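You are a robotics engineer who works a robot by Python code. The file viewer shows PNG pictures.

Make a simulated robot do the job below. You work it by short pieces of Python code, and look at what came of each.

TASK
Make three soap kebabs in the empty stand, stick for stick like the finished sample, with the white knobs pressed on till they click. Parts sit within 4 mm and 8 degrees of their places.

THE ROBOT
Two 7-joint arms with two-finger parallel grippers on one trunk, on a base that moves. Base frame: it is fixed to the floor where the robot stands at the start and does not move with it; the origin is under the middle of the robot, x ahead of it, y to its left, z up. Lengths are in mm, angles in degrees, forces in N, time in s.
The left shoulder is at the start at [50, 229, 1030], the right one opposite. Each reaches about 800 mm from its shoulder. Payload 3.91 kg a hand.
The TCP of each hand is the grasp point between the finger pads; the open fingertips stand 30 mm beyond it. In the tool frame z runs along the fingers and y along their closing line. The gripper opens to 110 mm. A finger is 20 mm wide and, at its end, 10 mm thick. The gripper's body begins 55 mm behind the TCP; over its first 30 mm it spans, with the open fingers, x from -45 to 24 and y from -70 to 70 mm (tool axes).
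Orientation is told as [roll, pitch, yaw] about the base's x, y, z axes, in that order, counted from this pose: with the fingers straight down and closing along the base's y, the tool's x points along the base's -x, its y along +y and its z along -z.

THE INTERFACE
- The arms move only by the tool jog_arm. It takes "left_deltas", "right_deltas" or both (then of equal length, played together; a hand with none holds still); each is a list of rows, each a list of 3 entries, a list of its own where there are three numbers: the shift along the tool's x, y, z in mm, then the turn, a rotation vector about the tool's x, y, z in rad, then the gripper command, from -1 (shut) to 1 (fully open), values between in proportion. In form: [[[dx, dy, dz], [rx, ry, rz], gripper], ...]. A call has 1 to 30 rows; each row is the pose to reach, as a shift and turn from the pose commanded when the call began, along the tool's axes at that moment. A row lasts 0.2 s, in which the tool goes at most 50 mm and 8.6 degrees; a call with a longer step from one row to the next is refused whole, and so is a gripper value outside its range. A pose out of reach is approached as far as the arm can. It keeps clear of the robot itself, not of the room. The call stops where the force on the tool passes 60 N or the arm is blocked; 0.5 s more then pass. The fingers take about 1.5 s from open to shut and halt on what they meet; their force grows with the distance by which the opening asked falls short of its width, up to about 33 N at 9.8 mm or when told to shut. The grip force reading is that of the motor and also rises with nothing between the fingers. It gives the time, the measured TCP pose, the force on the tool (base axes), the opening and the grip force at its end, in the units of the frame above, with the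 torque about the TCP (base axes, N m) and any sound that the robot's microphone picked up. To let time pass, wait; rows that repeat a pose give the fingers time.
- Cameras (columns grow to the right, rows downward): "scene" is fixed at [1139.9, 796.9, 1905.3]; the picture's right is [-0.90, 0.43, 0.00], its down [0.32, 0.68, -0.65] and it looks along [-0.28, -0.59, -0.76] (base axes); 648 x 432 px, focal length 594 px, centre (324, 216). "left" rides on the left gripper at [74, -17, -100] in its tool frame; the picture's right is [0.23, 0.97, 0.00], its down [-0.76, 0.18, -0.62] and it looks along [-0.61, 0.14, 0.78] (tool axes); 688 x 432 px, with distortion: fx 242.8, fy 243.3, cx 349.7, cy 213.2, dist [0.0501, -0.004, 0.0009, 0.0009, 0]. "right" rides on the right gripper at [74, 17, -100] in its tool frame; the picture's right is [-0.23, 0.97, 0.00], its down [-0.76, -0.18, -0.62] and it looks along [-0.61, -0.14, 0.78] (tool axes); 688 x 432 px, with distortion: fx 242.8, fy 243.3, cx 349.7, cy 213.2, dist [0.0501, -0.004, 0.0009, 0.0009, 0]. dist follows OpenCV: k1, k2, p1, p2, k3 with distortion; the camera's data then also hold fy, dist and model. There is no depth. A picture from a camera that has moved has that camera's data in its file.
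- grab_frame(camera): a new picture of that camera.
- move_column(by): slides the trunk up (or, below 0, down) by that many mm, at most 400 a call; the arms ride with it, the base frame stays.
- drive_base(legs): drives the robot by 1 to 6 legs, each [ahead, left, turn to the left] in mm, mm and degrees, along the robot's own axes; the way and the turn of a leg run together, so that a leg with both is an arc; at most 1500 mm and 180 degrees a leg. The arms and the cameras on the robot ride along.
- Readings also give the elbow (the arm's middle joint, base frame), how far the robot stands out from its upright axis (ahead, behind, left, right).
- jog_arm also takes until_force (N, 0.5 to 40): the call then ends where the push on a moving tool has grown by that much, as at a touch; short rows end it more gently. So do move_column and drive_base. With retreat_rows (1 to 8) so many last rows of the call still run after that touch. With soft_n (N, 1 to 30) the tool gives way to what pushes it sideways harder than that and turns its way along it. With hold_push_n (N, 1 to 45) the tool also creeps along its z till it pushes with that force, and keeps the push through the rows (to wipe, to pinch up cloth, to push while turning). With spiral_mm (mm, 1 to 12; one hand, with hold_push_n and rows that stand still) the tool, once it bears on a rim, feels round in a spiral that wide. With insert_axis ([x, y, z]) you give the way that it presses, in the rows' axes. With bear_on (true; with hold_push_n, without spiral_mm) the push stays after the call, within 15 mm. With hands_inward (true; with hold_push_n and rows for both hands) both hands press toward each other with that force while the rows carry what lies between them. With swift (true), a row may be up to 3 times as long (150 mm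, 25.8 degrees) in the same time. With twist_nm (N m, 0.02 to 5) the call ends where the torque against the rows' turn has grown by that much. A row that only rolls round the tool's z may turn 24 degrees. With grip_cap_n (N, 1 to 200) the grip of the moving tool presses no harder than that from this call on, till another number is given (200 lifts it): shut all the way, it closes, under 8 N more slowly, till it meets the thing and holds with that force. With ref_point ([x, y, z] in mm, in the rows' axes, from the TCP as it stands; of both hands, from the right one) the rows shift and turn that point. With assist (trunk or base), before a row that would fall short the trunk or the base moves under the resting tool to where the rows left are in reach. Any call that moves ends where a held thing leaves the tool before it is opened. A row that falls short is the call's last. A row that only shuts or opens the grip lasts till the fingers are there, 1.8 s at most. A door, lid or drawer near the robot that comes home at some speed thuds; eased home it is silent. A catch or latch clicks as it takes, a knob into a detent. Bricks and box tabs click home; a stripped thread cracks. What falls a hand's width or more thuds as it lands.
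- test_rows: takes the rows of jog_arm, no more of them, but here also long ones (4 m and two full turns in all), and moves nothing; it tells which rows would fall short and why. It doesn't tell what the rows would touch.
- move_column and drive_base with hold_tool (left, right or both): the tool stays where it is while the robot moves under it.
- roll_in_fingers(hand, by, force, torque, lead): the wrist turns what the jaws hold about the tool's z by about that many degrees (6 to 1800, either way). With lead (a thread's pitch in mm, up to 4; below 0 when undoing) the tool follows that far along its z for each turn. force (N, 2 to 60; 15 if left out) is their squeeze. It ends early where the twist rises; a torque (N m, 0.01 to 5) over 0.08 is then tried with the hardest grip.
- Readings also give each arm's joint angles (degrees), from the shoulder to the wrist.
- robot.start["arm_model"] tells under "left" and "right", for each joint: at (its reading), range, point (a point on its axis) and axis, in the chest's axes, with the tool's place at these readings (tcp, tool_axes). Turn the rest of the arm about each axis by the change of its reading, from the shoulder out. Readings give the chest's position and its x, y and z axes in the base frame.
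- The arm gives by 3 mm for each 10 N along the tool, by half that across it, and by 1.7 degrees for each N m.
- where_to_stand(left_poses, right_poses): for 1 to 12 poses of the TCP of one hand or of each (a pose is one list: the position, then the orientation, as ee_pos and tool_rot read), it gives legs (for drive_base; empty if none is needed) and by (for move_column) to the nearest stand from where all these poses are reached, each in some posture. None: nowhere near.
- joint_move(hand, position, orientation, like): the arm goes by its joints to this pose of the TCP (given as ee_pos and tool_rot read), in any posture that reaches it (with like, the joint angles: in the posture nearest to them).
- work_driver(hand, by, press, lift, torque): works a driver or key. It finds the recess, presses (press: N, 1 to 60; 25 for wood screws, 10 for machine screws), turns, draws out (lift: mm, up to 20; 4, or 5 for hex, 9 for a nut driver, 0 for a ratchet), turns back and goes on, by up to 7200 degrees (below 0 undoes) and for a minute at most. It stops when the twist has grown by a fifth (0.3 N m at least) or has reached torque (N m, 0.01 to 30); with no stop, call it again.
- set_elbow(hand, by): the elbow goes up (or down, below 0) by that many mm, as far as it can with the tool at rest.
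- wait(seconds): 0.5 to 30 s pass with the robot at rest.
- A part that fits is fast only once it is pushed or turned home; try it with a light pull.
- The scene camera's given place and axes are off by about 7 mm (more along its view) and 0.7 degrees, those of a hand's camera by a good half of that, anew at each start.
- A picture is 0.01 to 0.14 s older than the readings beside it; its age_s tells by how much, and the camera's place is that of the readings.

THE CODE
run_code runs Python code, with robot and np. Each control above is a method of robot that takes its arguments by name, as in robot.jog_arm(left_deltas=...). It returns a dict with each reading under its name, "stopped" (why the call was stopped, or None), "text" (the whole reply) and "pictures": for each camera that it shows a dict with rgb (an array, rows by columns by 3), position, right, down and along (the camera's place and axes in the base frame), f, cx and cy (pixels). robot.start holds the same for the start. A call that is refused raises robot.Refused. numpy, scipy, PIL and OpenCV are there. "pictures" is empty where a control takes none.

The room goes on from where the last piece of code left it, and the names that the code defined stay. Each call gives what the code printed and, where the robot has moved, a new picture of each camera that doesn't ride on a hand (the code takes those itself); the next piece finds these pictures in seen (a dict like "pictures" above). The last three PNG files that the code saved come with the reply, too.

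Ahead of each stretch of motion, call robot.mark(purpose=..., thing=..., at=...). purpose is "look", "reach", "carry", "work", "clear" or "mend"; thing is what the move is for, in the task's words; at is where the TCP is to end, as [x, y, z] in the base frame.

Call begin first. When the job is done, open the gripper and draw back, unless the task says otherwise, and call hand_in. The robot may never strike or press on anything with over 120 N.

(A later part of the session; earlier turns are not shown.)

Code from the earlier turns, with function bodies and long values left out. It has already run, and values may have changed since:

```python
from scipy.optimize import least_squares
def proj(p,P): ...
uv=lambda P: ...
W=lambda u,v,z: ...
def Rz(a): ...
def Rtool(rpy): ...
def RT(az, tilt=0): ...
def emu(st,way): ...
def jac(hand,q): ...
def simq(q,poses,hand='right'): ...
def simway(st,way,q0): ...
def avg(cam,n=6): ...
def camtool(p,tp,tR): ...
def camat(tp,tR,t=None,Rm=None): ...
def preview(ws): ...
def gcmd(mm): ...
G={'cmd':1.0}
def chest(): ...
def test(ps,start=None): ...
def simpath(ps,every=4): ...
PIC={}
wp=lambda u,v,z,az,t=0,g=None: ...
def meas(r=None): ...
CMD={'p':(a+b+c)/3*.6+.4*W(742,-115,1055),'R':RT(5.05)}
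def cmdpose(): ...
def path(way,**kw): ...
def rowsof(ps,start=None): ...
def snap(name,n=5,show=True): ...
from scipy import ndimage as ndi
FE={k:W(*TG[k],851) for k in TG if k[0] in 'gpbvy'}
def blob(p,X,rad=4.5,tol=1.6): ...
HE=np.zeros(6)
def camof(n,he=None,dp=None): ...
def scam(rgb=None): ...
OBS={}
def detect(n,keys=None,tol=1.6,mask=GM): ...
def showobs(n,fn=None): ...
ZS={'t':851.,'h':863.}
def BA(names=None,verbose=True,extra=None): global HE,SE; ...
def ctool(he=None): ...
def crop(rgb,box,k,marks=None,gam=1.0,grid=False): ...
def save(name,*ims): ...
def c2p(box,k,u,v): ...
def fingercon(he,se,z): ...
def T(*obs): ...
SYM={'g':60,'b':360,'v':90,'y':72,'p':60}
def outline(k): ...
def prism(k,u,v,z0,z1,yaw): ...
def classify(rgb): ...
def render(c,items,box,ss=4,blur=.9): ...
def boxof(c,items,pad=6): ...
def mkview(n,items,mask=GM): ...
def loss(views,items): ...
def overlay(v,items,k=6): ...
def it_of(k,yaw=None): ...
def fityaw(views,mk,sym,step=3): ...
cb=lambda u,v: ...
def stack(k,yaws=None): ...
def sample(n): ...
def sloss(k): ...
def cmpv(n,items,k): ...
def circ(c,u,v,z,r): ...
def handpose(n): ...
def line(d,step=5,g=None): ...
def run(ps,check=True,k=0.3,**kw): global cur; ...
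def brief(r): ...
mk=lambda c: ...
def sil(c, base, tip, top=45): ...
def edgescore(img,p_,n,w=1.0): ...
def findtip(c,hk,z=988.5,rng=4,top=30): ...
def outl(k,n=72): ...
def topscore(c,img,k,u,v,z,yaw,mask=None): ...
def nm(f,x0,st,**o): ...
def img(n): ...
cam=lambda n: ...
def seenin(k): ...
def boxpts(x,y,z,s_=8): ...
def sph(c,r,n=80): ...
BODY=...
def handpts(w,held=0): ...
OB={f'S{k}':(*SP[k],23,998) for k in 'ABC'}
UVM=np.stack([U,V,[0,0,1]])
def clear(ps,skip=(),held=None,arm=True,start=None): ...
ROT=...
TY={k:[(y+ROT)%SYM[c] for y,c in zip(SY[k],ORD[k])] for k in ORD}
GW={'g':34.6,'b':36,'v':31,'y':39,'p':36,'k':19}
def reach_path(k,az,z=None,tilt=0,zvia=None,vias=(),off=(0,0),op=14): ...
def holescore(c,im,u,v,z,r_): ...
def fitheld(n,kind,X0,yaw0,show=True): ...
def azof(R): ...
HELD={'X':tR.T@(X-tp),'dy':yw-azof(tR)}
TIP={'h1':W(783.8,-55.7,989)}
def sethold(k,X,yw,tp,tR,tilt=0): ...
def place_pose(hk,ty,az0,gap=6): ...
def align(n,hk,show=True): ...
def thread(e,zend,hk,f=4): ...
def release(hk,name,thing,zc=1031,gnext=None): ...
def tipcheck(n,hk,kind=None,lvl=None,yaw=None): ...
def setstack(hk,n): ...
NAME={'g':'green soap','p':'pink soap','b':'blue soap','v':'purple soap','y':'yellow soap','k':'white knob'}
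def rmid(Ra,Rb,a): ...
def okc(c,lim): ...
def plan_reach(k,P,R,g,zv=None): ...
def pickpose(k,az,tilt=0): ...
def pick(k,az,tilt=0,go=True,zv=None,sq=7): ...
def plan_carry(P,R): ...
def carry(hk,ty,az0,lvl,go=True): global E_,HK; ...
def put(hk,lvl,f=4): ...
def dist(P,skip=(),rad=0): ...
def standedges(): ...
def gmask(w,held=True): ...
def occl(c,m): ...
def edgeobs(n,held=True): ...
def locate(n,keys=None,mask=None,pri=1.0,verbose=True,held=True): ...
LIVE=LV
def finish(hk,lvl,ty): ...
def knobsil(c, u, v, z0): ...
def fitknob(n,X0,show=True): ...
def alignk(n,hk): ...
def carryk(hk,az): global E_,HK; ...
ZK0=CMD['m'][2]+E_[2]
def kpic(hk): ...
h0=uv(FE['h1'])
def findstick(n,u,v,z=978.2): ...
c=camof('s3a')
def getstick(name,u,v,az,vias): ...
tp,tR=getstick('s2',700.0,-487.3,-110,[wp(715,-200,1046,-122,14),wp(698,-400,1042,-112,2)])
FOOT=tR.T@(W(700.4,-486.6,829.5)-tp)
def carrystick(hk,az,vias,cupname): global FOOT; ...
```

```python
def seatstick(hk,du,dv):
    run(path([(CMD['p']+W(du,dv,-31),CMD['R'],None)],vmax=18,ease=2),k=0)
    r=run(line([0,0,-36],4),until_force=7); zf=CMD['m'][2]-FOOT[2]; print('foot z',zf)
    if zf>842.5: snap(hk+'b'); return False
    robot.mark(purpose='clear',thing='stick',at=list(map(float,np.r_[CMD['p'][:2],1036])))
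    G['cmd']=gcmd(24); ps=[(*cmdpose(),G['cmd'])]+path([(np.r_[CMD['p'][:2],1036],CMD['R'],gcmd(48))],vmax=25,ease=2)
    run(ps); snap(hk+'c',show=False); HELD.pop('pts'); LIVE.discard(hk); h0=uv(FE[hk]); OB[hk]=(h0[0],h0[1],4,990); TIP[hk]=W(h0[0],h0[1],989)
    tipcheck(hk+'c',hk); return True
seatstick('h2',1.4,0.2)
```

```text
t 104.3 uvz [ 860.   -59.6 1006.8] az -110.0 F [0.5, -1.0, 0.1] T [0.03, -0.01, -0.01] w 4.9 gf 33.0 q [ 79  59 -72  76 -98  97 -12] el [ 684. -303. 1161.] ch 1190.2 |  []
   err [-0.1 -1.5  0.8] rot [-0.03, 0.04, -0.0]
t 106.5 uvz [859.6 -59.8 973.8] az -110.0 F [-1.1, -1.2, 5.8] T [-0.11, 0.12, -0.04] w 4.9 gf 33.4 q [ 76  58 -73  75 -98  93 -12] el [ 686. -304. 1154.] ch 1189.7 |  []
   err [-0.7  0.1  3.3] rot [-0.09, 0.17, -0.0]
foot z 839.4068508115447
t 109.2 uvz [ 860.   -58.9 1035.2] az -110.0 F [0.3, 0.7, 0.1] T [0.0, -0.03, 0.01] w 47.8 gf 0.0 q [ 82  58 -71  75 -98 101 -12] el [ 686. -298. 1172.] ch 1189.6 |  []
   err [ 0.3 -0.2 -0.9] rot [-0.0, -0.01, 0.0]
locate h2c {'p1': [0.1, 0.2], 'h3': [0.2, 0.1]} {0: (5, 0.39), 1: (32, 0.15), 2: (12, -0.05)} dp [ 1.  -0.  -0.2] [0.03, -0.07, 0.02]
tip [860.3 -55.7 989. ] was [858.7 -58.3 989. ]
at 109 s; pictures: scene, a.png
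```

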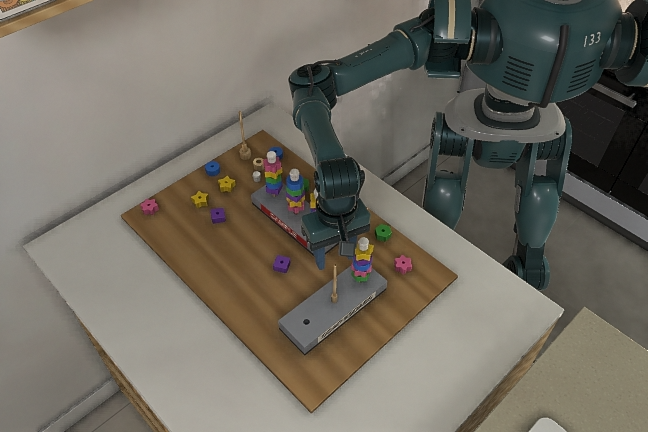

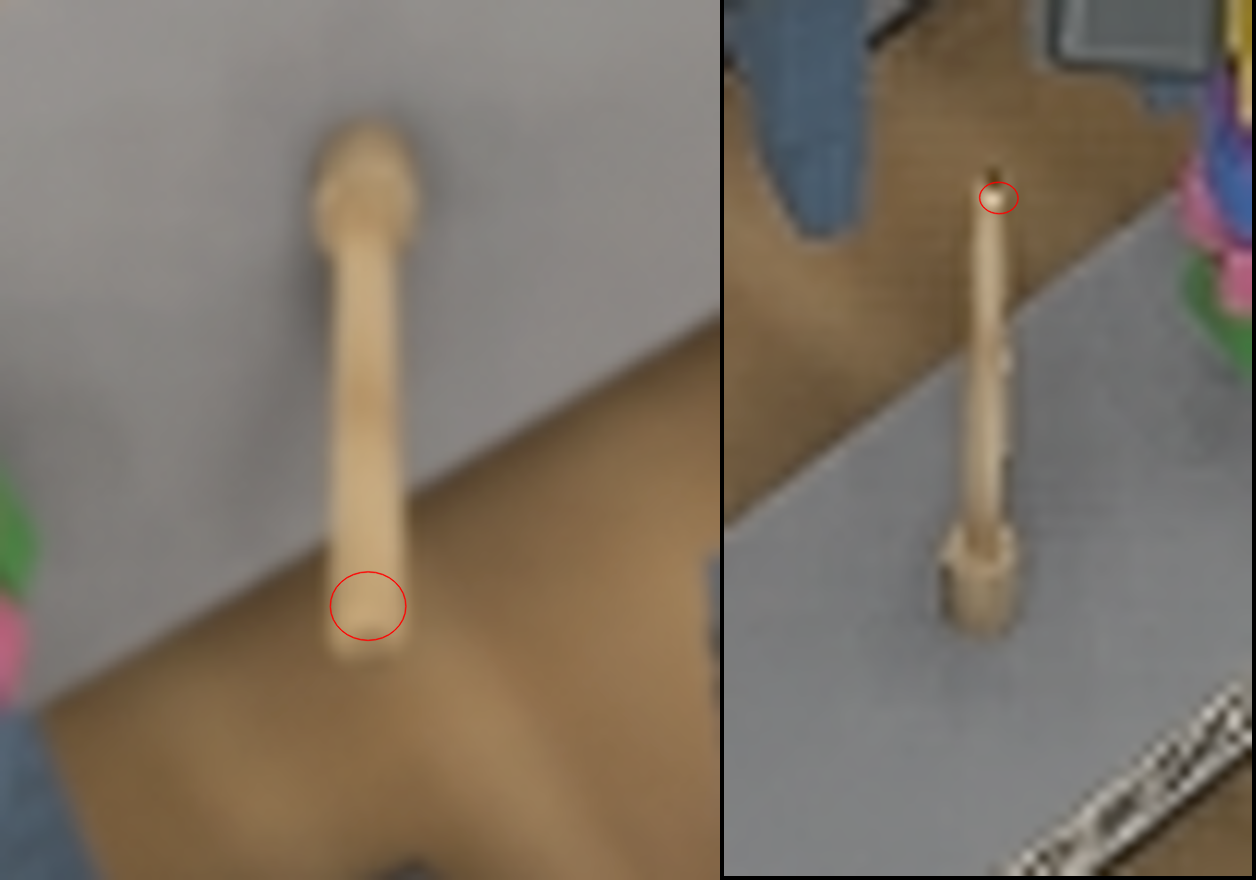

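```python
names=[n for n in OBS if len(OBS[n])>=2 and n!='S']
HE0=HE.copy(); BA(names,extra=fingercon); print(ZS,[uv(FE[k]) for k in('h1','h2','h3')])
def findtip(c,hk,z=989,rng=4,top=25):
    im=c['rgb'].astype(float); base=FE[hk]-[0,0,12]; h0=uv(FE[hk])
    def sc_(u,v):
        p_,n=sil(c,base,W(u,v,z),top); e=edgescore(im,p_,n)
        col=lambda q:np.stack([ndi.map_coordinates(im[...,i],q[:,::-1].T,order=1) for i in range(3)],1)
        ref=np.median(col(p_[:28]-n[:28]*3),0); out=np.linalg.norm(col(p_[28:]+n[28:]*2.2)-ref,axis=1)
        return e.sum()-np.clip(1-out/50,0,1).sum()*6      # just outside the end there must be no stick
    g=[(sc_(h0[0]+a,h0[1]+b),a,b) for a in np.arange(-rng,rng+.1,.5) for b in np.arange(-rng,rng+.1,.5)]; _,a,b=max(g)
    return W(*nm(lambda x_:-sc_(*x_),[h0[0]+a,h0[1]+b],[.3,.3]).x,z)
for n in('h1c','g2e','p2e','b1e','v3e','y1e'): print(n,uv(findtip(camof(n),'h1')))
SC=uv(FE['h2'])[:2]; ZB=ZS['t']-18
tipcheck('h2c','h2')
```

```text
cost 55.4 HE [0.25, -0.96, 7.34] [-0.4, -0.09, 0.41] sd [0.26, 0.22, 0.45] [0.04, 0.05, 0.05] z [848.3 866.6] [0.5 0.5]
R0 4 rms 0.10 {} (array([-0. ,  0.3,  0.1]), [-0.09, 0.01, -0.01])
R1 4 rms 0.07 {} (array([-0. ,  0.2, -0.3]), [-0.06, 0.04, -0.05])
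R2 12 rms 0.12 {} (array([-0.1,  0.3,  0.2]), [0.0, -0.02, -0.0])
look1 11 rms 0.11 {} (array([-0.3,  0.2,  0.2]), [-0.03, -0.04, 0.02])
look2 5 rms 0.12 {} (array([0.2, 0.1, 0.2]), [0.01, -0.02, 0.08])
s3a 8 rms 0.08 {} (array([ 0.1, -0.1,  0.2]), [-0.02, -0.06, -0.02])
s3b 7 rms 0.09 {} (array([ 0.3, -0.2,  0.7]), [0.01, -0.08, -0.07])
s3c 8 rms 0.09 {} (array([-0.5, -0.1,  0.2]), [-0.03, 0.03, 0.11])
h1a 8 rms 0.11 {} (array([-0.4,  0. , -0.4]), [0.02, 0.02, -0.06])
h1b 6 rms 0.12 {} (array([ 0.1,  0.4, -0.2]), [0.07, -0.0, -0.05])
h1c 5 rms 0.13 {} (array([-0.2, -0.2, -0. ]), [-0.02, 0.02, -0.01])
g2a 3 rms 0.06 {} (array([-0. , -0.3, -0.2]), [0.0, -0.01, 0.02])
g2b 2 rms 0.02 {} (array([ 0.2, -0.1,  0.1]), [0.0, -0.02, -0.02])
g2c 7 rms 0.09 {} (array([-0.7,  0.2,  0.1]), [-0.04, 0.04, -0.04])
g2e 5 rms 0.09 {} (array([-0.4, -0. ,  0.1]), [-0.05, 0.02, -0.03])
p2c 4 rms 0.06 {} (array([ 0.2, -0.1, -0.2]), [0.01, -0.0, 0.03])
p2e 4 rms 0.09 {} (array([ 0.4,  0.1, -0.2]), [0.02, -0.02, 0.06])
b1c 4 rms 0.06 {} (array([ 0.4,  0. , -0.1]), [0.02, -0.02, 0.01])
b1e 4 rms 0.13 {} (array([ 0.8, -0. , -0.2]), [0.05, -0.02, 0.06])
v3c 3 rms 0.06 {} (array([ 0.3, -0.7, -0.2]), [-0.04, -0.05, -0.02])
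v3e 4 rms 0.07 {} (array([-0.2, -0. ,  0.3]), [-0.0, 0.02, -0.01])
y1b 2 rms 0.03 {} (array([ 0.3,  0.3, -0.4]), [0.01, -0.0, -0.01])
y1c 2 rms 0.05 {} (array([-0.5, -0. , -0.1]), [-0.0, 0.04, -0.03])
y1e 3 rms 0.09 {} (array([-0.2,  0.2,  0.1]), [0.0, 0.04, 0.03])
k2c 4 rms 0.10 {} (array([-0.5, -0.7, -0.3]), [-0.01, 0.05, -0.06])
s2b 3 rms 0.04 {} (array([ 0.2,  0.7, -0.3]), [0.04, 0.01, 0.0])
h2a 4 rms 0.10 {} (array([ 0.3, -0. ,  0.3]), [-0.01, -0.03, 0.0])
h2c 2 rms 0.05 {} (array([ 0.6,  0. , -0.1]), [0.02, -0.05, 0.01])
S 16 rms 0.10 {} 
{'t': np.float64(848.3493726326303), 'h': np.float64(866.5711797640565)} [array([783.5, -55. , 866.6]), array([858.4, -57.8, 866.6]), array([933.3, -60.5, 866.6])]
h1c [783.7 -55.6 989. ]
g2e [783.7 -55.6 989. ]
p2e [783.2 -55.5 989. ]
b1e [783.6 -55.1 989. ]
v3e [783.7 -55.2 989. ]
y1e [782.6 -55.  989. ]
locate h2c {'p1': [0.0, 0.1], 'h3': [0.0, 0.1]} {0: (5, 0.26), 1: (32, 0.17), 2: (12, -0.12)} dp [ 0.6  0.1 -0.2] [0.03, -0.05, 0.01]
tip [860.1 -55.4 989. ] was [860.3 -55.7 989. ]
at 109 s; pictures: a.png
```

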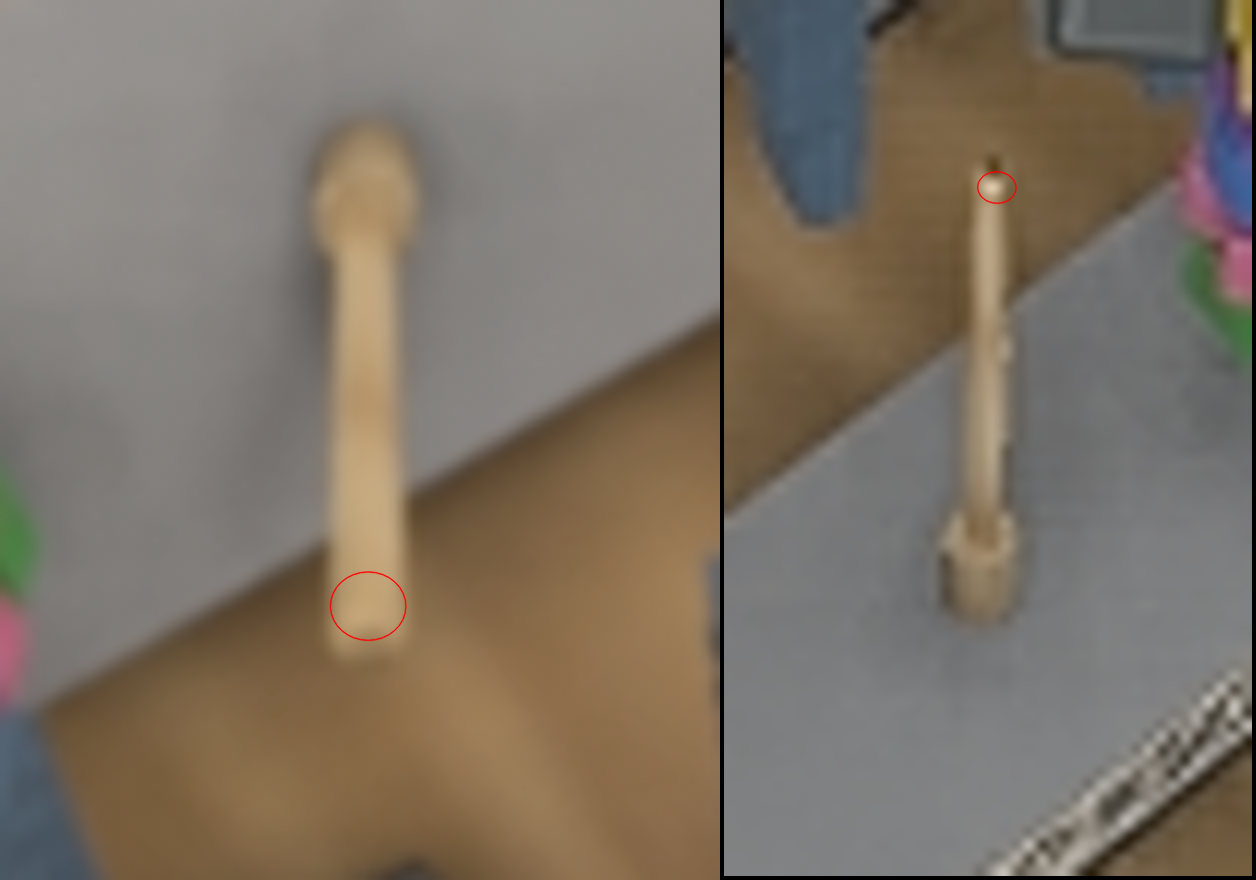

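```python
TIP['h2']=W(859.2,-57.2,989)
pick('p1',-132.7)
carry('h2',TY['B'][0],-161,0,go=False); carry('h2',TY['B'][0],-101,0,go=False)
for az in(-161,-101):
    P,R,az=place_pose('h2',TY['B'][0],az,7); G0=G['cmd']; G['cmd']=gcmd(50)
    print(az,clear([(np.r_[P[:2],937],R,gcmd(50))],('h2',),arm=False,start=(P,R)), dist((BODY@R.T+np.r_[P[:2],937])@UVM.T,('h2',))); G['cmd']=G0
```

```text
11 {'body': (32.3, 'h1s'), 'fing': (10.9, 'h1'), 'arm': (57.5, 'SC'), 'q': [60, 61, -80, 111, -109, 80, 45], 'j2/j6': (64, 103)}
t 112.5 uvz [673.3 -30.3 862.5] az -132.6 F [-0.1, -0.1, -0.4] T [-0.02, 0.01, -0.03] w 35.0 gf 21.1 q [  60   61  -79  111 -109   80   45] el [ 668. -326. 1111.] ch 1189.2 |  ['right_mean force: [0.04, 0.08, -0.21]']
   err [-0.8 -0.3 -1.2] rot [-0.07, -0.07, 0.1]
locate p1b {} {1: (6, 0.04)} dp [ 0.   0.1 -0.1] [0.0, 0.0, 0.0]
hole [672.83, -29.28, 3.74] outline [672.69, -29.26, 47.38] expected [673.5 -29.5 848.3] 47.3
held [ 0.4 -0.2 13.7] up [-0.0, 0.002, -1.0] dy 180.0
11 az -161.5 {'body': (32.4, 'h1s'), 'fing': (15.7, 'h1'), 'held': (10.7, 'h2'), 'arm': (63.3, 'SC'), 'q': [80, 58, -69, 75, -98, 101, 40], 'j2/j6': (64, 103)}
every row is in reach
11 az -101.5 {'body': (32.1, 'h1s'), 'fing': (13.0, 'h1'), 'held': (10.7, 'h2'), 'arm': (63.3, 'SC'), 'q': [81, 58, -70, 75, -98, 100, -20], 'j2/j6': (64, 103)}
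every row is in reach
-161.46768901934513 {'body': (2.0, 'h2'), 'fing': (35.2, 'h1s')} (14.5, 'h1')
-101.46768901934513 {'body': (2.0, 'h2'), 'fing': (11.7, 'h1s')} (10.3, 'h1')
at 113 s; pictures: scene, a.png
```

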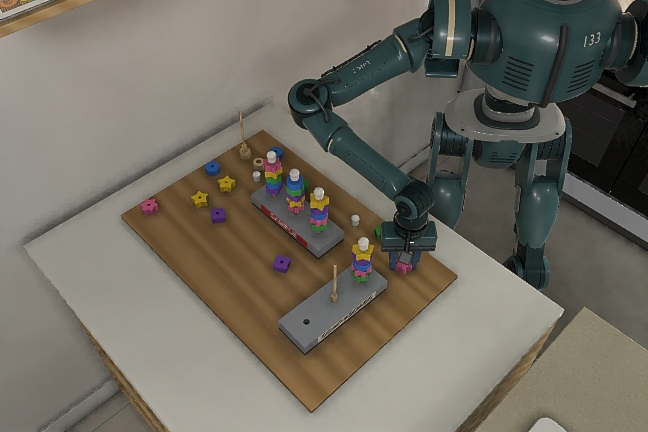

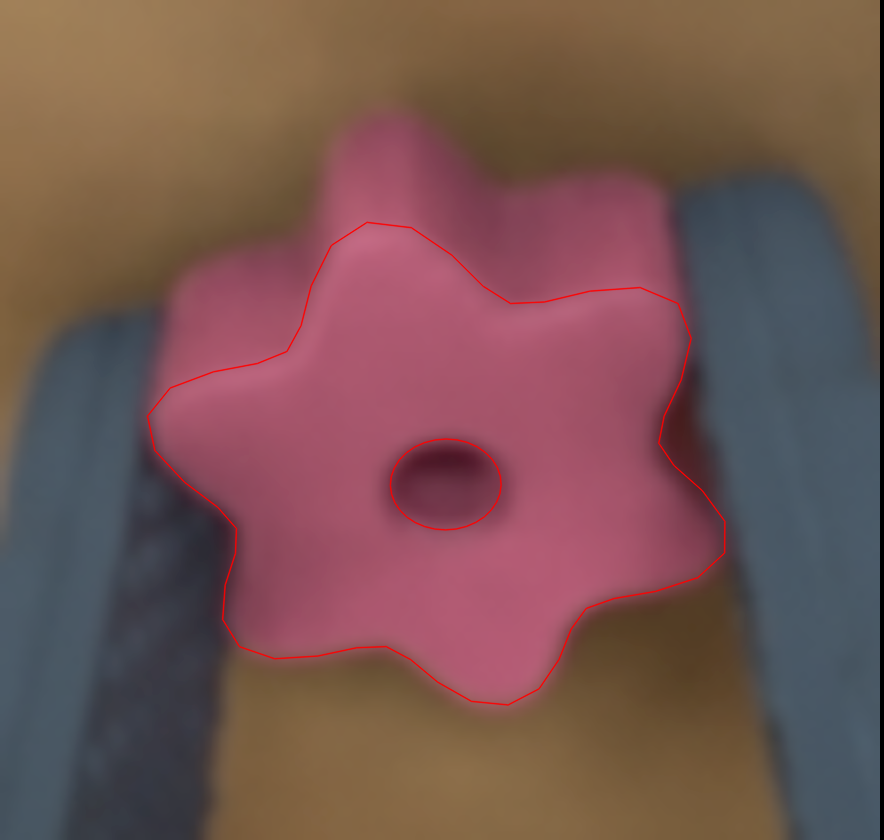

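```python
carry('h2',TY['B'][0],-161,0)
finish('h2',0,TY['B'][0])
```

```text
11 az -161.5 {'body': (32.4, 'h1s'), 'fing': (15.7, 'h1'), 'held': (10.7, 'h2'), 'arm': (63.3, 'SC'), 'q': [80, 58, -69, 75, -98, 101, 40], 'j2/j6': (64, 103)}
t 115.2 uvz [ 858.7  -56.3 1030.1] az -161.7 F [0.2, -0.2, -0.3] T [-0.03, -0.02, -0.01] w 35.0 gf 20.7 q [ 80  58 -69  76 -98 101  40] el [ 687. -300. 1165.] ch 1188.8 |  []
   err [-0.5  0.8  1.7] rot [0.09, -0.28, -0.23]
locate p1c {'g1': [0.3, -0.0], 'v1': [0.0, -0.1]} {1: (25, 0.19), 3: (30, 0.17)} dp [ 0.4 -0.6 -0.5] [-0.04, -0.04, 0.08]
hole [859.26, -56.92, 3.55] outline [859.08, -56.77, 17.67] expected [ 859.2  -57.  1015.3] 18.4
tilt of soap [-0.28, -0.14] yaw 17.7 tip - hole [-0.08, -0.38, -8.28]
t 119.9 uvz [858.9 -58.  936.5] az -161.5 F [0.1, 0.1, 0.3] T [0.0, 0.01, -0.02] w 35.0 gf 21.1 q [  71   58  -72   75 -101   89   40] el [ 681. -302. 1134.] ch 1188.8 |  []
   err [ 0.1  0.5 -0.4] rot [0.07, -0.2, 0.04]
t 121.7 uvz [ 857.3  -59.3 1030.3] az -161.5 F [-0.3, 0.3, -0.2] T [-0.02, -0.03, -0.04] w 50.1 gf 0.1 q [ 80  58 -70  76 -98 100  40] el [ 686. -301. 1166.] ch 1191.3 |  []
   err [-0.7 -0.4 -0.7] rot [0.16, -0.17, 0.04]
locate p1e {'g1': [0.0, -0.2], 'v1': [0.1, 0.0]} {1: (40, 0.11), 3: (30, 0.28)} dp [ 0.1 -1.  -0.5] [-0.06, -0.06, -0.0]
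tip [858.2 -56.9 989. ] was [859.2 -57.2 989. ]
placed [858.1, -57.2, 18.6] wanted [858.4 -57.8] 18.5
at 122 s; pictures: scene, a.png
```

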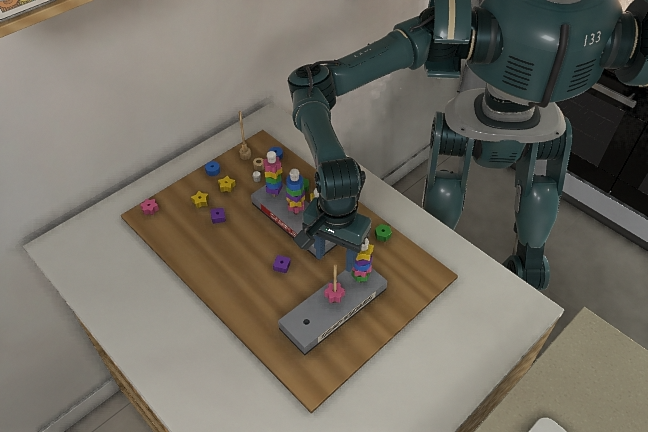

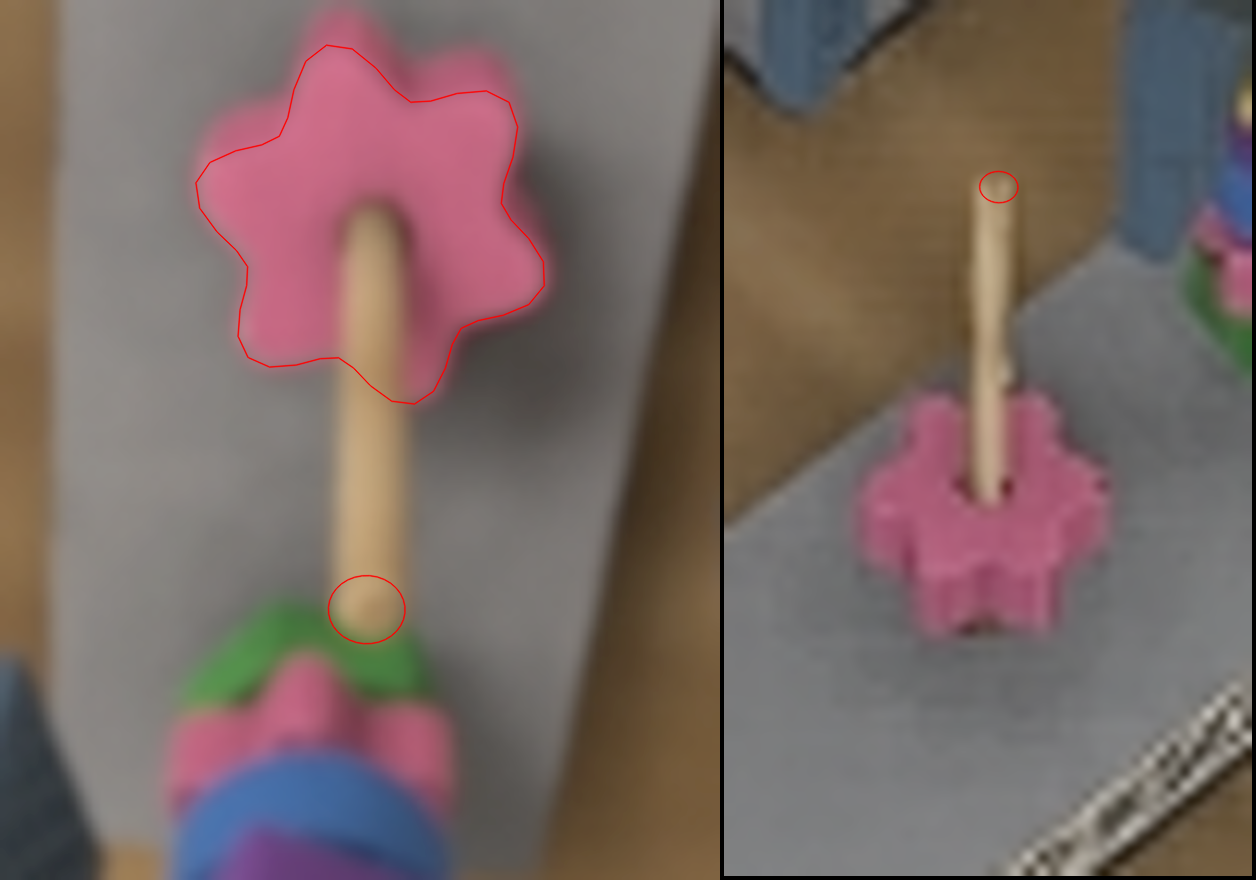

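```python
def settle(hk,w=.6): TIP[hk]=TIP[hk]*w+(1-w)*np.r_[FE[hk][:2],989]; print('tip used',uv(TIP[hk]))
settle('h2'); GW['y']=40
pick('y2',-172.4)
```

```text
tip used [858.3 -57.3 989. ]
15 {'body': (60.9, 'SA'), 'fing': (6.1, 'v2'), 'arm': (85.4, 'SA'), 'q': [57, 89, -93, 48, -64, 64, -12], 'j2/j6': (97, 100)}
t 126.0 uvz [ 879.4 -488.2  861.6] az -172.3 F [0.0, 0.3, 1.1] T [0.02, 0.02, 0.02] w 39.6 gf 20.4 q [ 52  89 -87  48 -65  65 -12] el [ 606. -447. 1171.] ch 1187.6 |  ['right_mean force: [-0.25, -0.36, 0.52]']
   err [ 1.5  0.5 -1.3] rot [0.09, 0.11, 0.1]
locate y2b {'v2': [0.1, -0.0]} {} dp [-0.3 -0.7 -0.3] [-0.01, -0.0, 0.01]
hole [879.1, -491.31, 3.49] outline [878.73, -491.2, 26.48] expected [ 878.3 -491.4  848.3] 25.6
held [-0.4  2.3 13.5] up [-0.002, -0.002, -1.0] dy 198.8
at 126 s; pictures: scene, a.png
```

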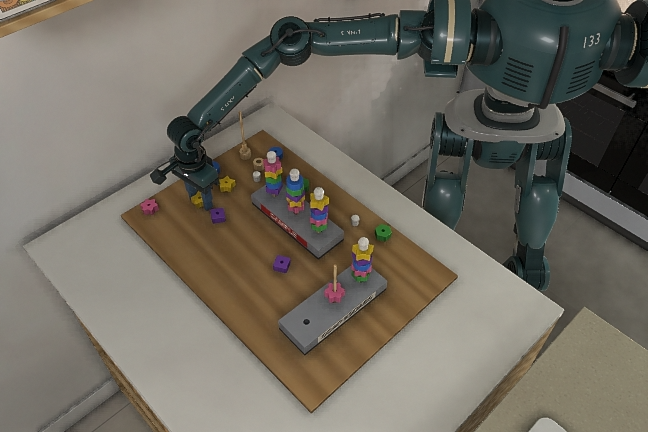

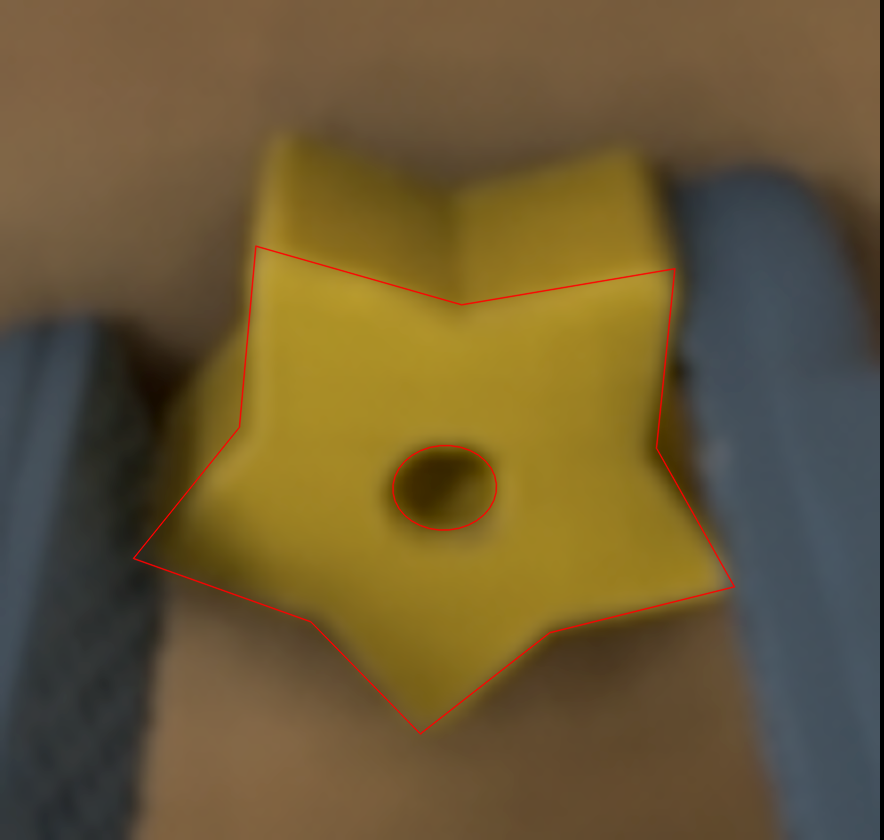

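```python
carry('h2',TY['B'][1],-170,1)
finish('h2',1,TY['B'][1])
```

```text
15 az -170.1 {'body': (67.8, 'SA'), 'fing': (7.1, 'h2'), 'held': (5.8, 'h2'), 'arm': (92.8, 'SA'), 'q': [76, 56, -62, 75, -102, 103, 48], 'j2/j6': (97, 103)}
t 129.4 uvz [ 857.8  -54.5 1027.7] az -170.0 F [-0.4, -0.6, -1.1] T [-0.01, -0.03, 0.0] w 39.1 gf 19.5 q [ 79  57 -67  75 -99 101  48] el [ 686. -295. 1161.] ch 1191.3 |  []
   err [-0.8  0.5 -0.2] rot [0.0, -0.0, 0.13]
locate y2c {'v1': [-0.2, -0.2]} {1: (24, 0.11), 3: (29, 0.19)} dp [ 0.4 -0.2 -0.8] [0.03, -0.02, 0.02]
hole [855.77, -57.6, 3.46] outline [855.57, -57.35, 30.84] expected [ 857.9  -57.  1013. ] 28.8
tilt of soap [-0.14, 0.05] yaw 30.8 tip - hole [2.54, 0.26, -5.97]
t 133.8 uvz [862.3 -56.2 937.5] az -169.9 F [0.2, -0.1, -0.3] T [0.01, 0.03, -0.02] w 39.1 gf 19.1 q [  72   57  -73   73 -100   89   47] el [ 682. -295. 1136.] ch 1187.0 |  []
   err [ 0.5 -0.6 -0.1] rot [0.08, 0.12, 0.19]
t 135.7 uvz [ 860.7  -54.2 1030.8] az -169.9 F [0.1, -0.1, 0.6] T [0.0, 0.0, 0.02] w 53.9 gf 0.1 q [ 81  57 -70  74 -98 101  48] el [ 685. -293. 1163.] ch 1187.0 |  []
   err [ 0.1 -0.1 -0.2] rot [0.08, 0.12, 0.19]
locate y2e {'g1': [0.5, 0.1], 'v1': [-0.1, 0.1], 'h3': [0.2, -0.4]} {0: (1, 0.07), 1: (39, 0.1), 3: (39, 0.03)} dp [ 1.1 -0.2 -0.2] [0.01, -0.05, -0.02]
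tip [859.  -57.1 989. ] was [858.3 -57.3 989. ]
placed [859.3, -57.5, 31.6] wanted [858.4 -57.8] 28.6
at 136 s; pictures: scene, a.png
```

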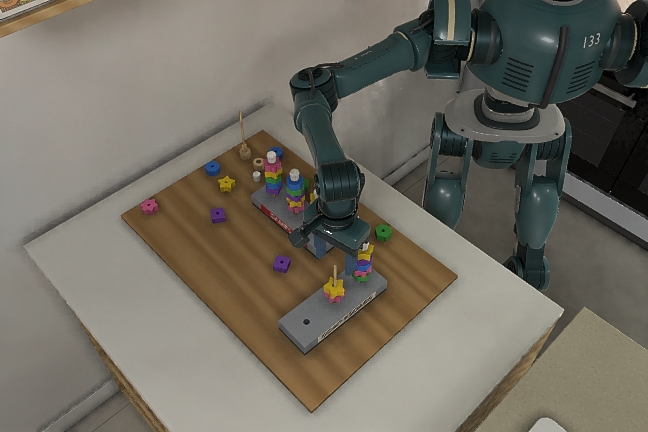

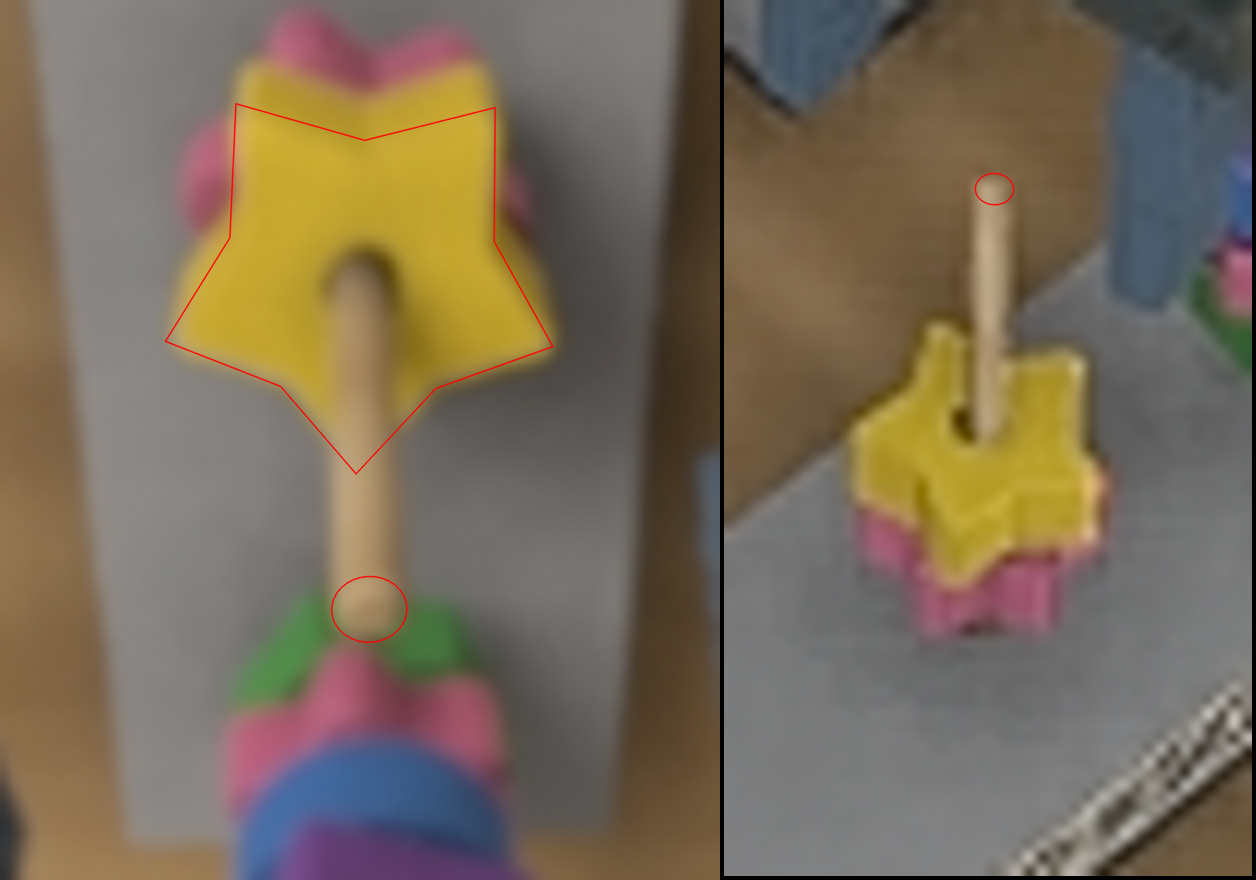

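```python
settle('h2')
YERR=0
def carry(hk,ty,az0,lvl,go=True):
    global HK,E_,YERR
    HK=hk; P,R,az=place_pose(hk,ty,az0,7); ps=plan_carry(P,R); c=clear(ps,held=HELD['pts']); print(len(ps),'az %.1f'%az,c)
    if not go: print(test(ps)); return
    assert c['arm'][0]>8
    zend=P[2]-7-(989-(886+18*lvl))
    robot.mark(purpose='carry',thing=NAME[HELD['k'][0]],at=list(map(float,np.r_[P[:2],max(zend,938)])))
    run(ps); E_,yw=align(HELD['k']+'c',hk); sym=SYM[HELD['k'][0]]
    YERR=0 if sym==360 else (ty-yw+sym/2)%sym-sym/2
    if abs(YERR)<1.5 or abs(YERR)>7: YERR=0
def thread(e,zend,hk,f=4):
    p0,R0_=cmdpose(); gap=-e[2]; c=W(e[0],e[1],0); zs=[]; z=0
    tot=CMD['m'][2]-zend; R1=Rz(YERR)@R0_; c=c+(R0_-R1)@HELD['X']
    lean=(TIP[hk]-(FE[hk]-[0,0,12])); lean=lean/lean[2]
    while z<tot-1e-6:
        z=min(tot,z+(2.5 if gap-5.5<z<gap+5 else 5)); zs.append(z)
    ps=[(p0+c+np.array([0,0,-z])-np.r_[lean[:2],0]*max(0,z-gap),R1,G['cmd']) for z in zs]
    return run(ps,until_force=f,k=0)
pick('v1',-149.5)
```

```text
tip used [858.7 -57.4 989. ]
10 {'body': (34.0, 'SC'), 'fing': (15.0, 'h2'), 'arm': (36.2, 'SB'), 'q': [60, 77, -78, 78, -93, 72, 13], 'j2/j6': (80, 101)}
t 139.0 uvz [ 863.5 -214.9  862.4] az -149.6 F [-0.3, -0.7, -0.9] T [-0.03, 0.02, 0.01] w 30.7 gf 21.0 q [ 58  76 -76  78 -94  72  13] el [ 644. -396. 1149.] ch 1191.3 |  ['right_mean force: [0.14, -0.47, -0.12]']
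   err [-0.4 -0.6 -1. ] rot [-0.05, 0.09, -0.1]
locate v1b {} {1: (11, -0.04)} dp [-0.  -0.2 -0.2] [-0.01, -0.0, -0.0]
hole [864.0, -214.47, 3.43] outline [863.85, -214.64, 30.46] expected [ 863.6 -214.5  848.3] 30.5
held [ 1.1 -0.3 13.8] up [-0.002, 0.0, -1.0] dy 180.1
at 139 s; pictures: scene, a.png
```

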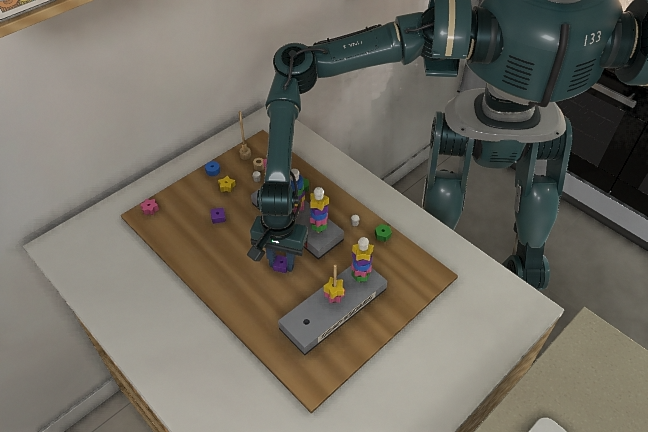

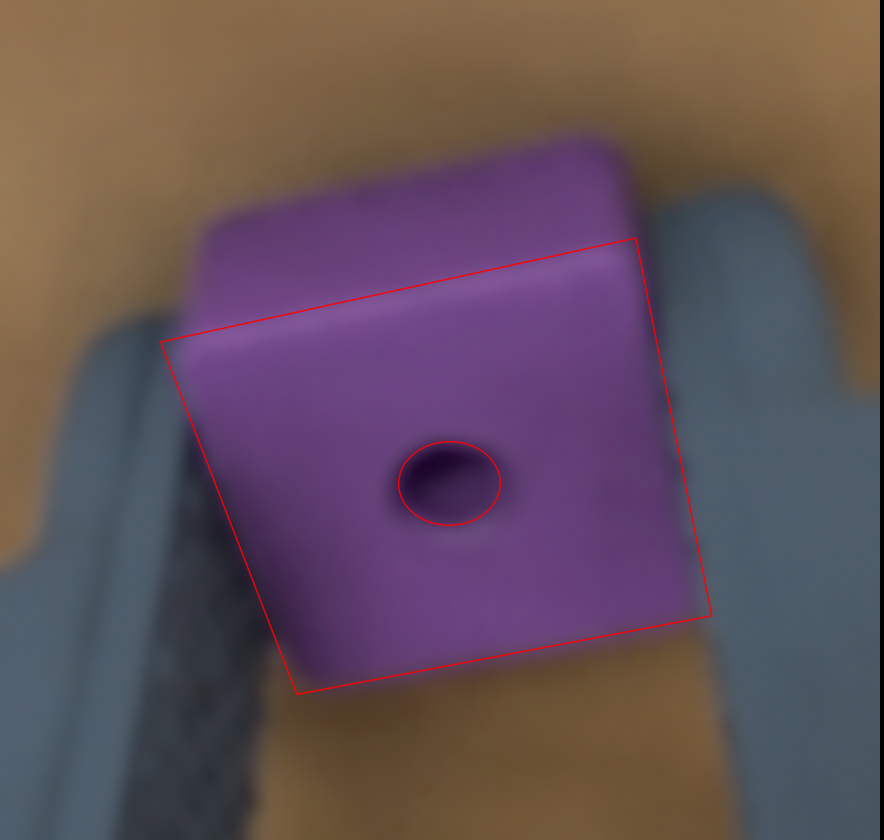

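```python
SS={'c':np.array([755.8,-286.5]),'a':90.}
def rectedges(c,a,off):
    a=np.radians(a); R_=np.array([[np.cos(a),-np.sin(a)],[np.sin(a),np.cos(a)]]); C=[c+R_@np.array(x_) for x_ in[(-115,40),(-115,-40),(115,-40),(115,40)]]; out=[]
    for i in range(4):
        p,q=C[i],C[(i+1)%4]; L=np.linalg.norm(q-p); d=W(*((q-p)/L),0); o=np.cross(d,[0,0,1]); o*=np.sign(o@(W(*p,0)-W(*c,0)))
        for t in np.arange(4,L-3,5): out.append((W(*(p+(q-p)*t/L),ZS['h']),d,i+off,o))
    return out
def edgeobs(n,held=True):
    c=camof(n); m=occl(c,gmask(PIC[n]['w'],held)); im=img(n); out=[]
    for P,d,i,outn in rectedges(SC,ROT-90,0)+rectedges(SS['c'],SS['a'],4):
        v_=P-c['position']
        if v_@c['along']<.5*np.linalg.norm(v_) or np.linalg.norm(v_)>420: continue
        q=proj(c,[P,P+d]); t=(q[1]-q[0])/np.linalg.norm(q[1]-q[0]); nn=np.array([t[1],-t[0]]); x_=q[0]
        if not(6<x_[0]<681 and 6<x_[1]<425) or m[int(x_[1]),int(x_[0])]: continue
        face=-(v_@outn)/np.linalg.norm(v_)
        if -.02<face<.2: continue
        s_=np.arange(-2.5,2.51,.25); g=edgescore(im,x_+s_[:,None]*nn,np.tile(nn,(len(s_),1)),.8)**2; j=g.argmax()
        if j in(0,len(s_)-1) or g[j]<10: continue
        w=np.clip(g-.75*g[j],0,None); out.append((P,nn,x_+nn*(s_@w)/w.sum(),i))
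    return out
for rep in range(2):
    D=[(camof(n),[e for e in edgeobs(n,False) if e[3]>=4]) for n in('look1','look2','s3a','s3b','s3c','v3e','v3c','y1e','k2c')]
    c0=W(*SS['c'],0)
    def f(x_): return np.concatenate([((proj(c,[Rz(x_[2])@(e[0]-c0)+c0+W(x_[0],x_[1],0) for e in eo])-[e[2] for e in eo])*[e[1] for e in eo]).sum(1) for c,eo in D if eo])
    o=least_squares(f,[0,0,0],loss='soft_l1',f_scale=.3); SS['c']=SS['c']+o.x[:2]; SS['a']+=o.x[2]; print(SS,len(o.fun),np.median(abs(o.fun)))
for n in('p1e','y2e'): locate(n,keys=['g1'],held=False); print(uv(findtip(camof(n),'h2')))
```

```text
{'c': array([ 754.9, -285.6]), 'a': np.float64(90.0324661096964)} 168 0.3605700769797163
{'c': array([ 754.9, -285.7]), 'a': np.float64(90.01965035865723)} 159 0.3490186082871454
locate p1e {'g1': [0.2, -0.4]} {1: (40, 0.1), 3: (30, 0.28), 5: (34, 0.18)} dp [-0.3 -0.9 -0.5] [-0.09, -0.05, -0.04]
[857.7 -56.8 989. ]
locate y2e {'g1': [0.5, -0.3]} {0: (1, 0.65), 1: (39, 0.11), 3: (39, -0.0), 5: (35, 0.09), 6: (3, 0.4)} dp [ 0.1 -0.1 -0.3] [-0.02, -0.05, 0.01]
[858. -57. 989.]
at 139 s; pictures: none, as the robot has not moved
```

```python
carry('h2',TY['B'][2],-171,2)
finish('h2',2,TY['B'][2])
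```

```text
9 az -171.0 {'body': (33.6, 'SC'), 'fing': (9.8, 'h2'), 'held': (12.1, 'h2'), 'arm': (46.2, 'SB'), 'q': [79, 58, -68, 76, -99, 101, 49], 'j2/j6': (79, 101)}
t 141.2 uvz [ 858.7  -57.4 1026.5] az -171.1 F [-0.1, -0.1, -0.1] T [-0.02, 0.0, 0.01] w 30.6 gf 20.6 q [ 80  58 -70  75 -98 100  49] el [ 688. -297. 1166.] ch 1189.9 |  []
   err [ 1.3  0.3 -1.4] rot [-0.11, 0.08, -0.06]
locate v1c {} {1: (25, 0.04), 3: (26, 0.1), 5: (30, 0.24), 6: (3, 0.71), 7: (6, 0.46)} dp [-0.5 -0.5  0. ] [-0.07, 0.01, -0.05]
hole [859.57, -57.6, 3.45] outline [859.67, -57.65, 8.92] expected [ 859.5  -57.6 1012.6] 8.9
tilt of soap [0.01, 0.16] yaw 8.9 tip - hole [-0.87, 0.29, -5.6]
t 144.8 uvz [856.9 -56.8 955.9] az -171.0 F [0.5, 0.8, -0.2] T [-0.01, 0.01, 0.0] w 30.6 gf 21.1 q [  73   58  -72   75 -100   92   49] el [ 684. -304. 1141.] ch 1189.9 |  []
   err [ 0.4 -0.   1. ] rot [-0.28, 0.03, 0.06]
t 146.5 uvz [ 856.1  -58.  1031.2] az -171.0 F [0.3, -0.9, 0.2] T [-0.01, 0.0, -0.02] w 45.8 gf 0.1 q [ 80  58 -69  76 -98 101  50] el [ 687. -297. 1165.] ch 1189.9 |  []
   err [-0.4  0.1  0.5] rot [-0.28, 0.03, 0.06]
locate v1e {'g1': [0.2, -0.2]} {0: (2, 0.12), 1: (32, 0.2), 3: (35, 0.07), 5: (36, 0.1), 6: (5, 0.67), 7: (3, 0.41)} dp [-0.2  0.1 -0.2] [-0.03, -0.01, -0.0]
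tip [858.1 -56.7 989. ] was [858.7 -57.4 989. ]
placed [858.5, -57.6, 7.9] wanted [858.4 -57.8] 9.0
at 147 s; pictures: scene, a.png
```

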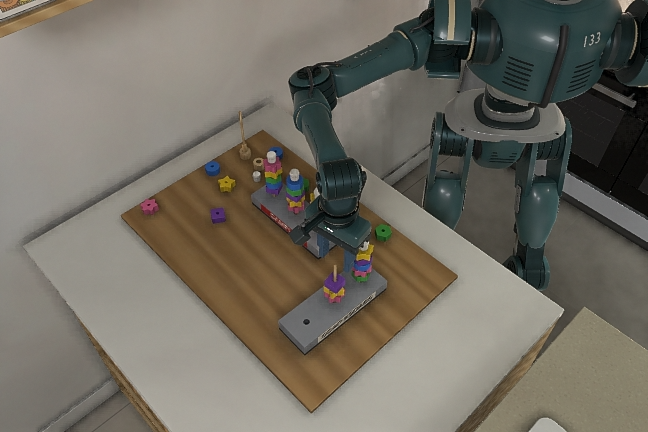

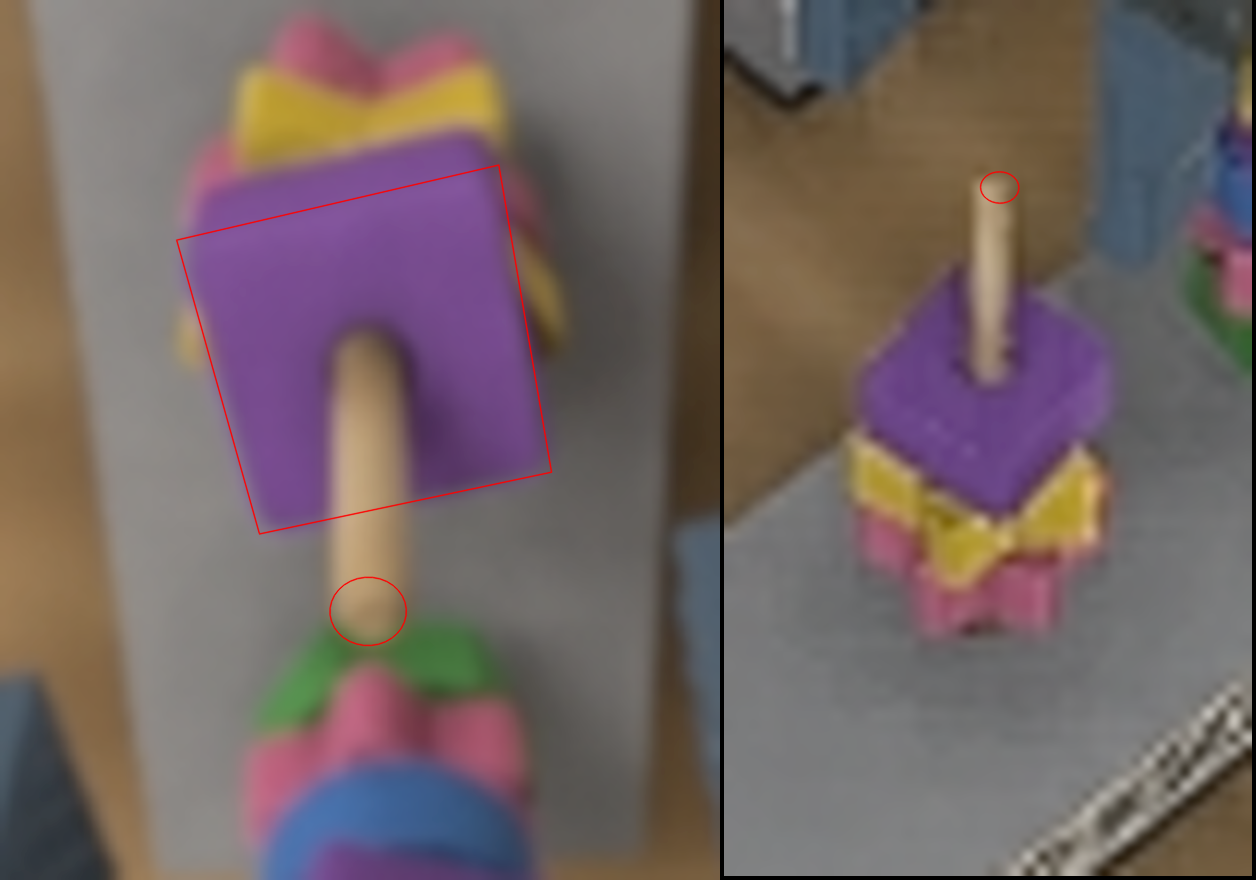

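```python
settle('h2')
pick('g1',-181.1,go=False)
pick('g1',-181.1)
```

```text
tip used [858.2 -57.2 989. ]
12 {'body': (32.1, 'SC'), 'fing': (11.9, 'h1'), 'arm': (73.4, 'SC'), 'q': [55, 78, -82, 126, -112, 74, 95], 'j2/j6': (82, 103)}
every row is in reach
12 {'body': (32.1, 'SC'), 'fing': (11.9, 'h1'), 'arm': (73.4, 'SC'), 'q': [55, 78, -82, 126, -112, 74, 95], 'j2/j6': (82, 103)}
t 150.3 uvz [ 641.6 -120.4  863.4] az 178.8 F [-0.7, 1.0, 0.4] T [0.02, 0.04, -0.03] w 33.6 gf 21.6 q [  57   79  -83  126 -111   73   94] el [ 636. -406. 1145.] ch 1188.1 |  ['right_mean force: [0.07, -0.04, 0.2]']
   err [ 2.5 -0.6  0.8] rot [0.11, 0.3, -0.1]
locate g1b {} {} dp [0. 0. 0.] [0.0, 0.0, 0.0]
hole [638.71, -119.94, 3.4] outline [638.45, -120.01, 56.19] expected [ 638.7 -119.9  848.3] 58.9
held [-2.5 -0.4 15.8] up [-0.005, -0.002, -1.0] dy 237.4
at 150 s; pictures: scene, a.png
```

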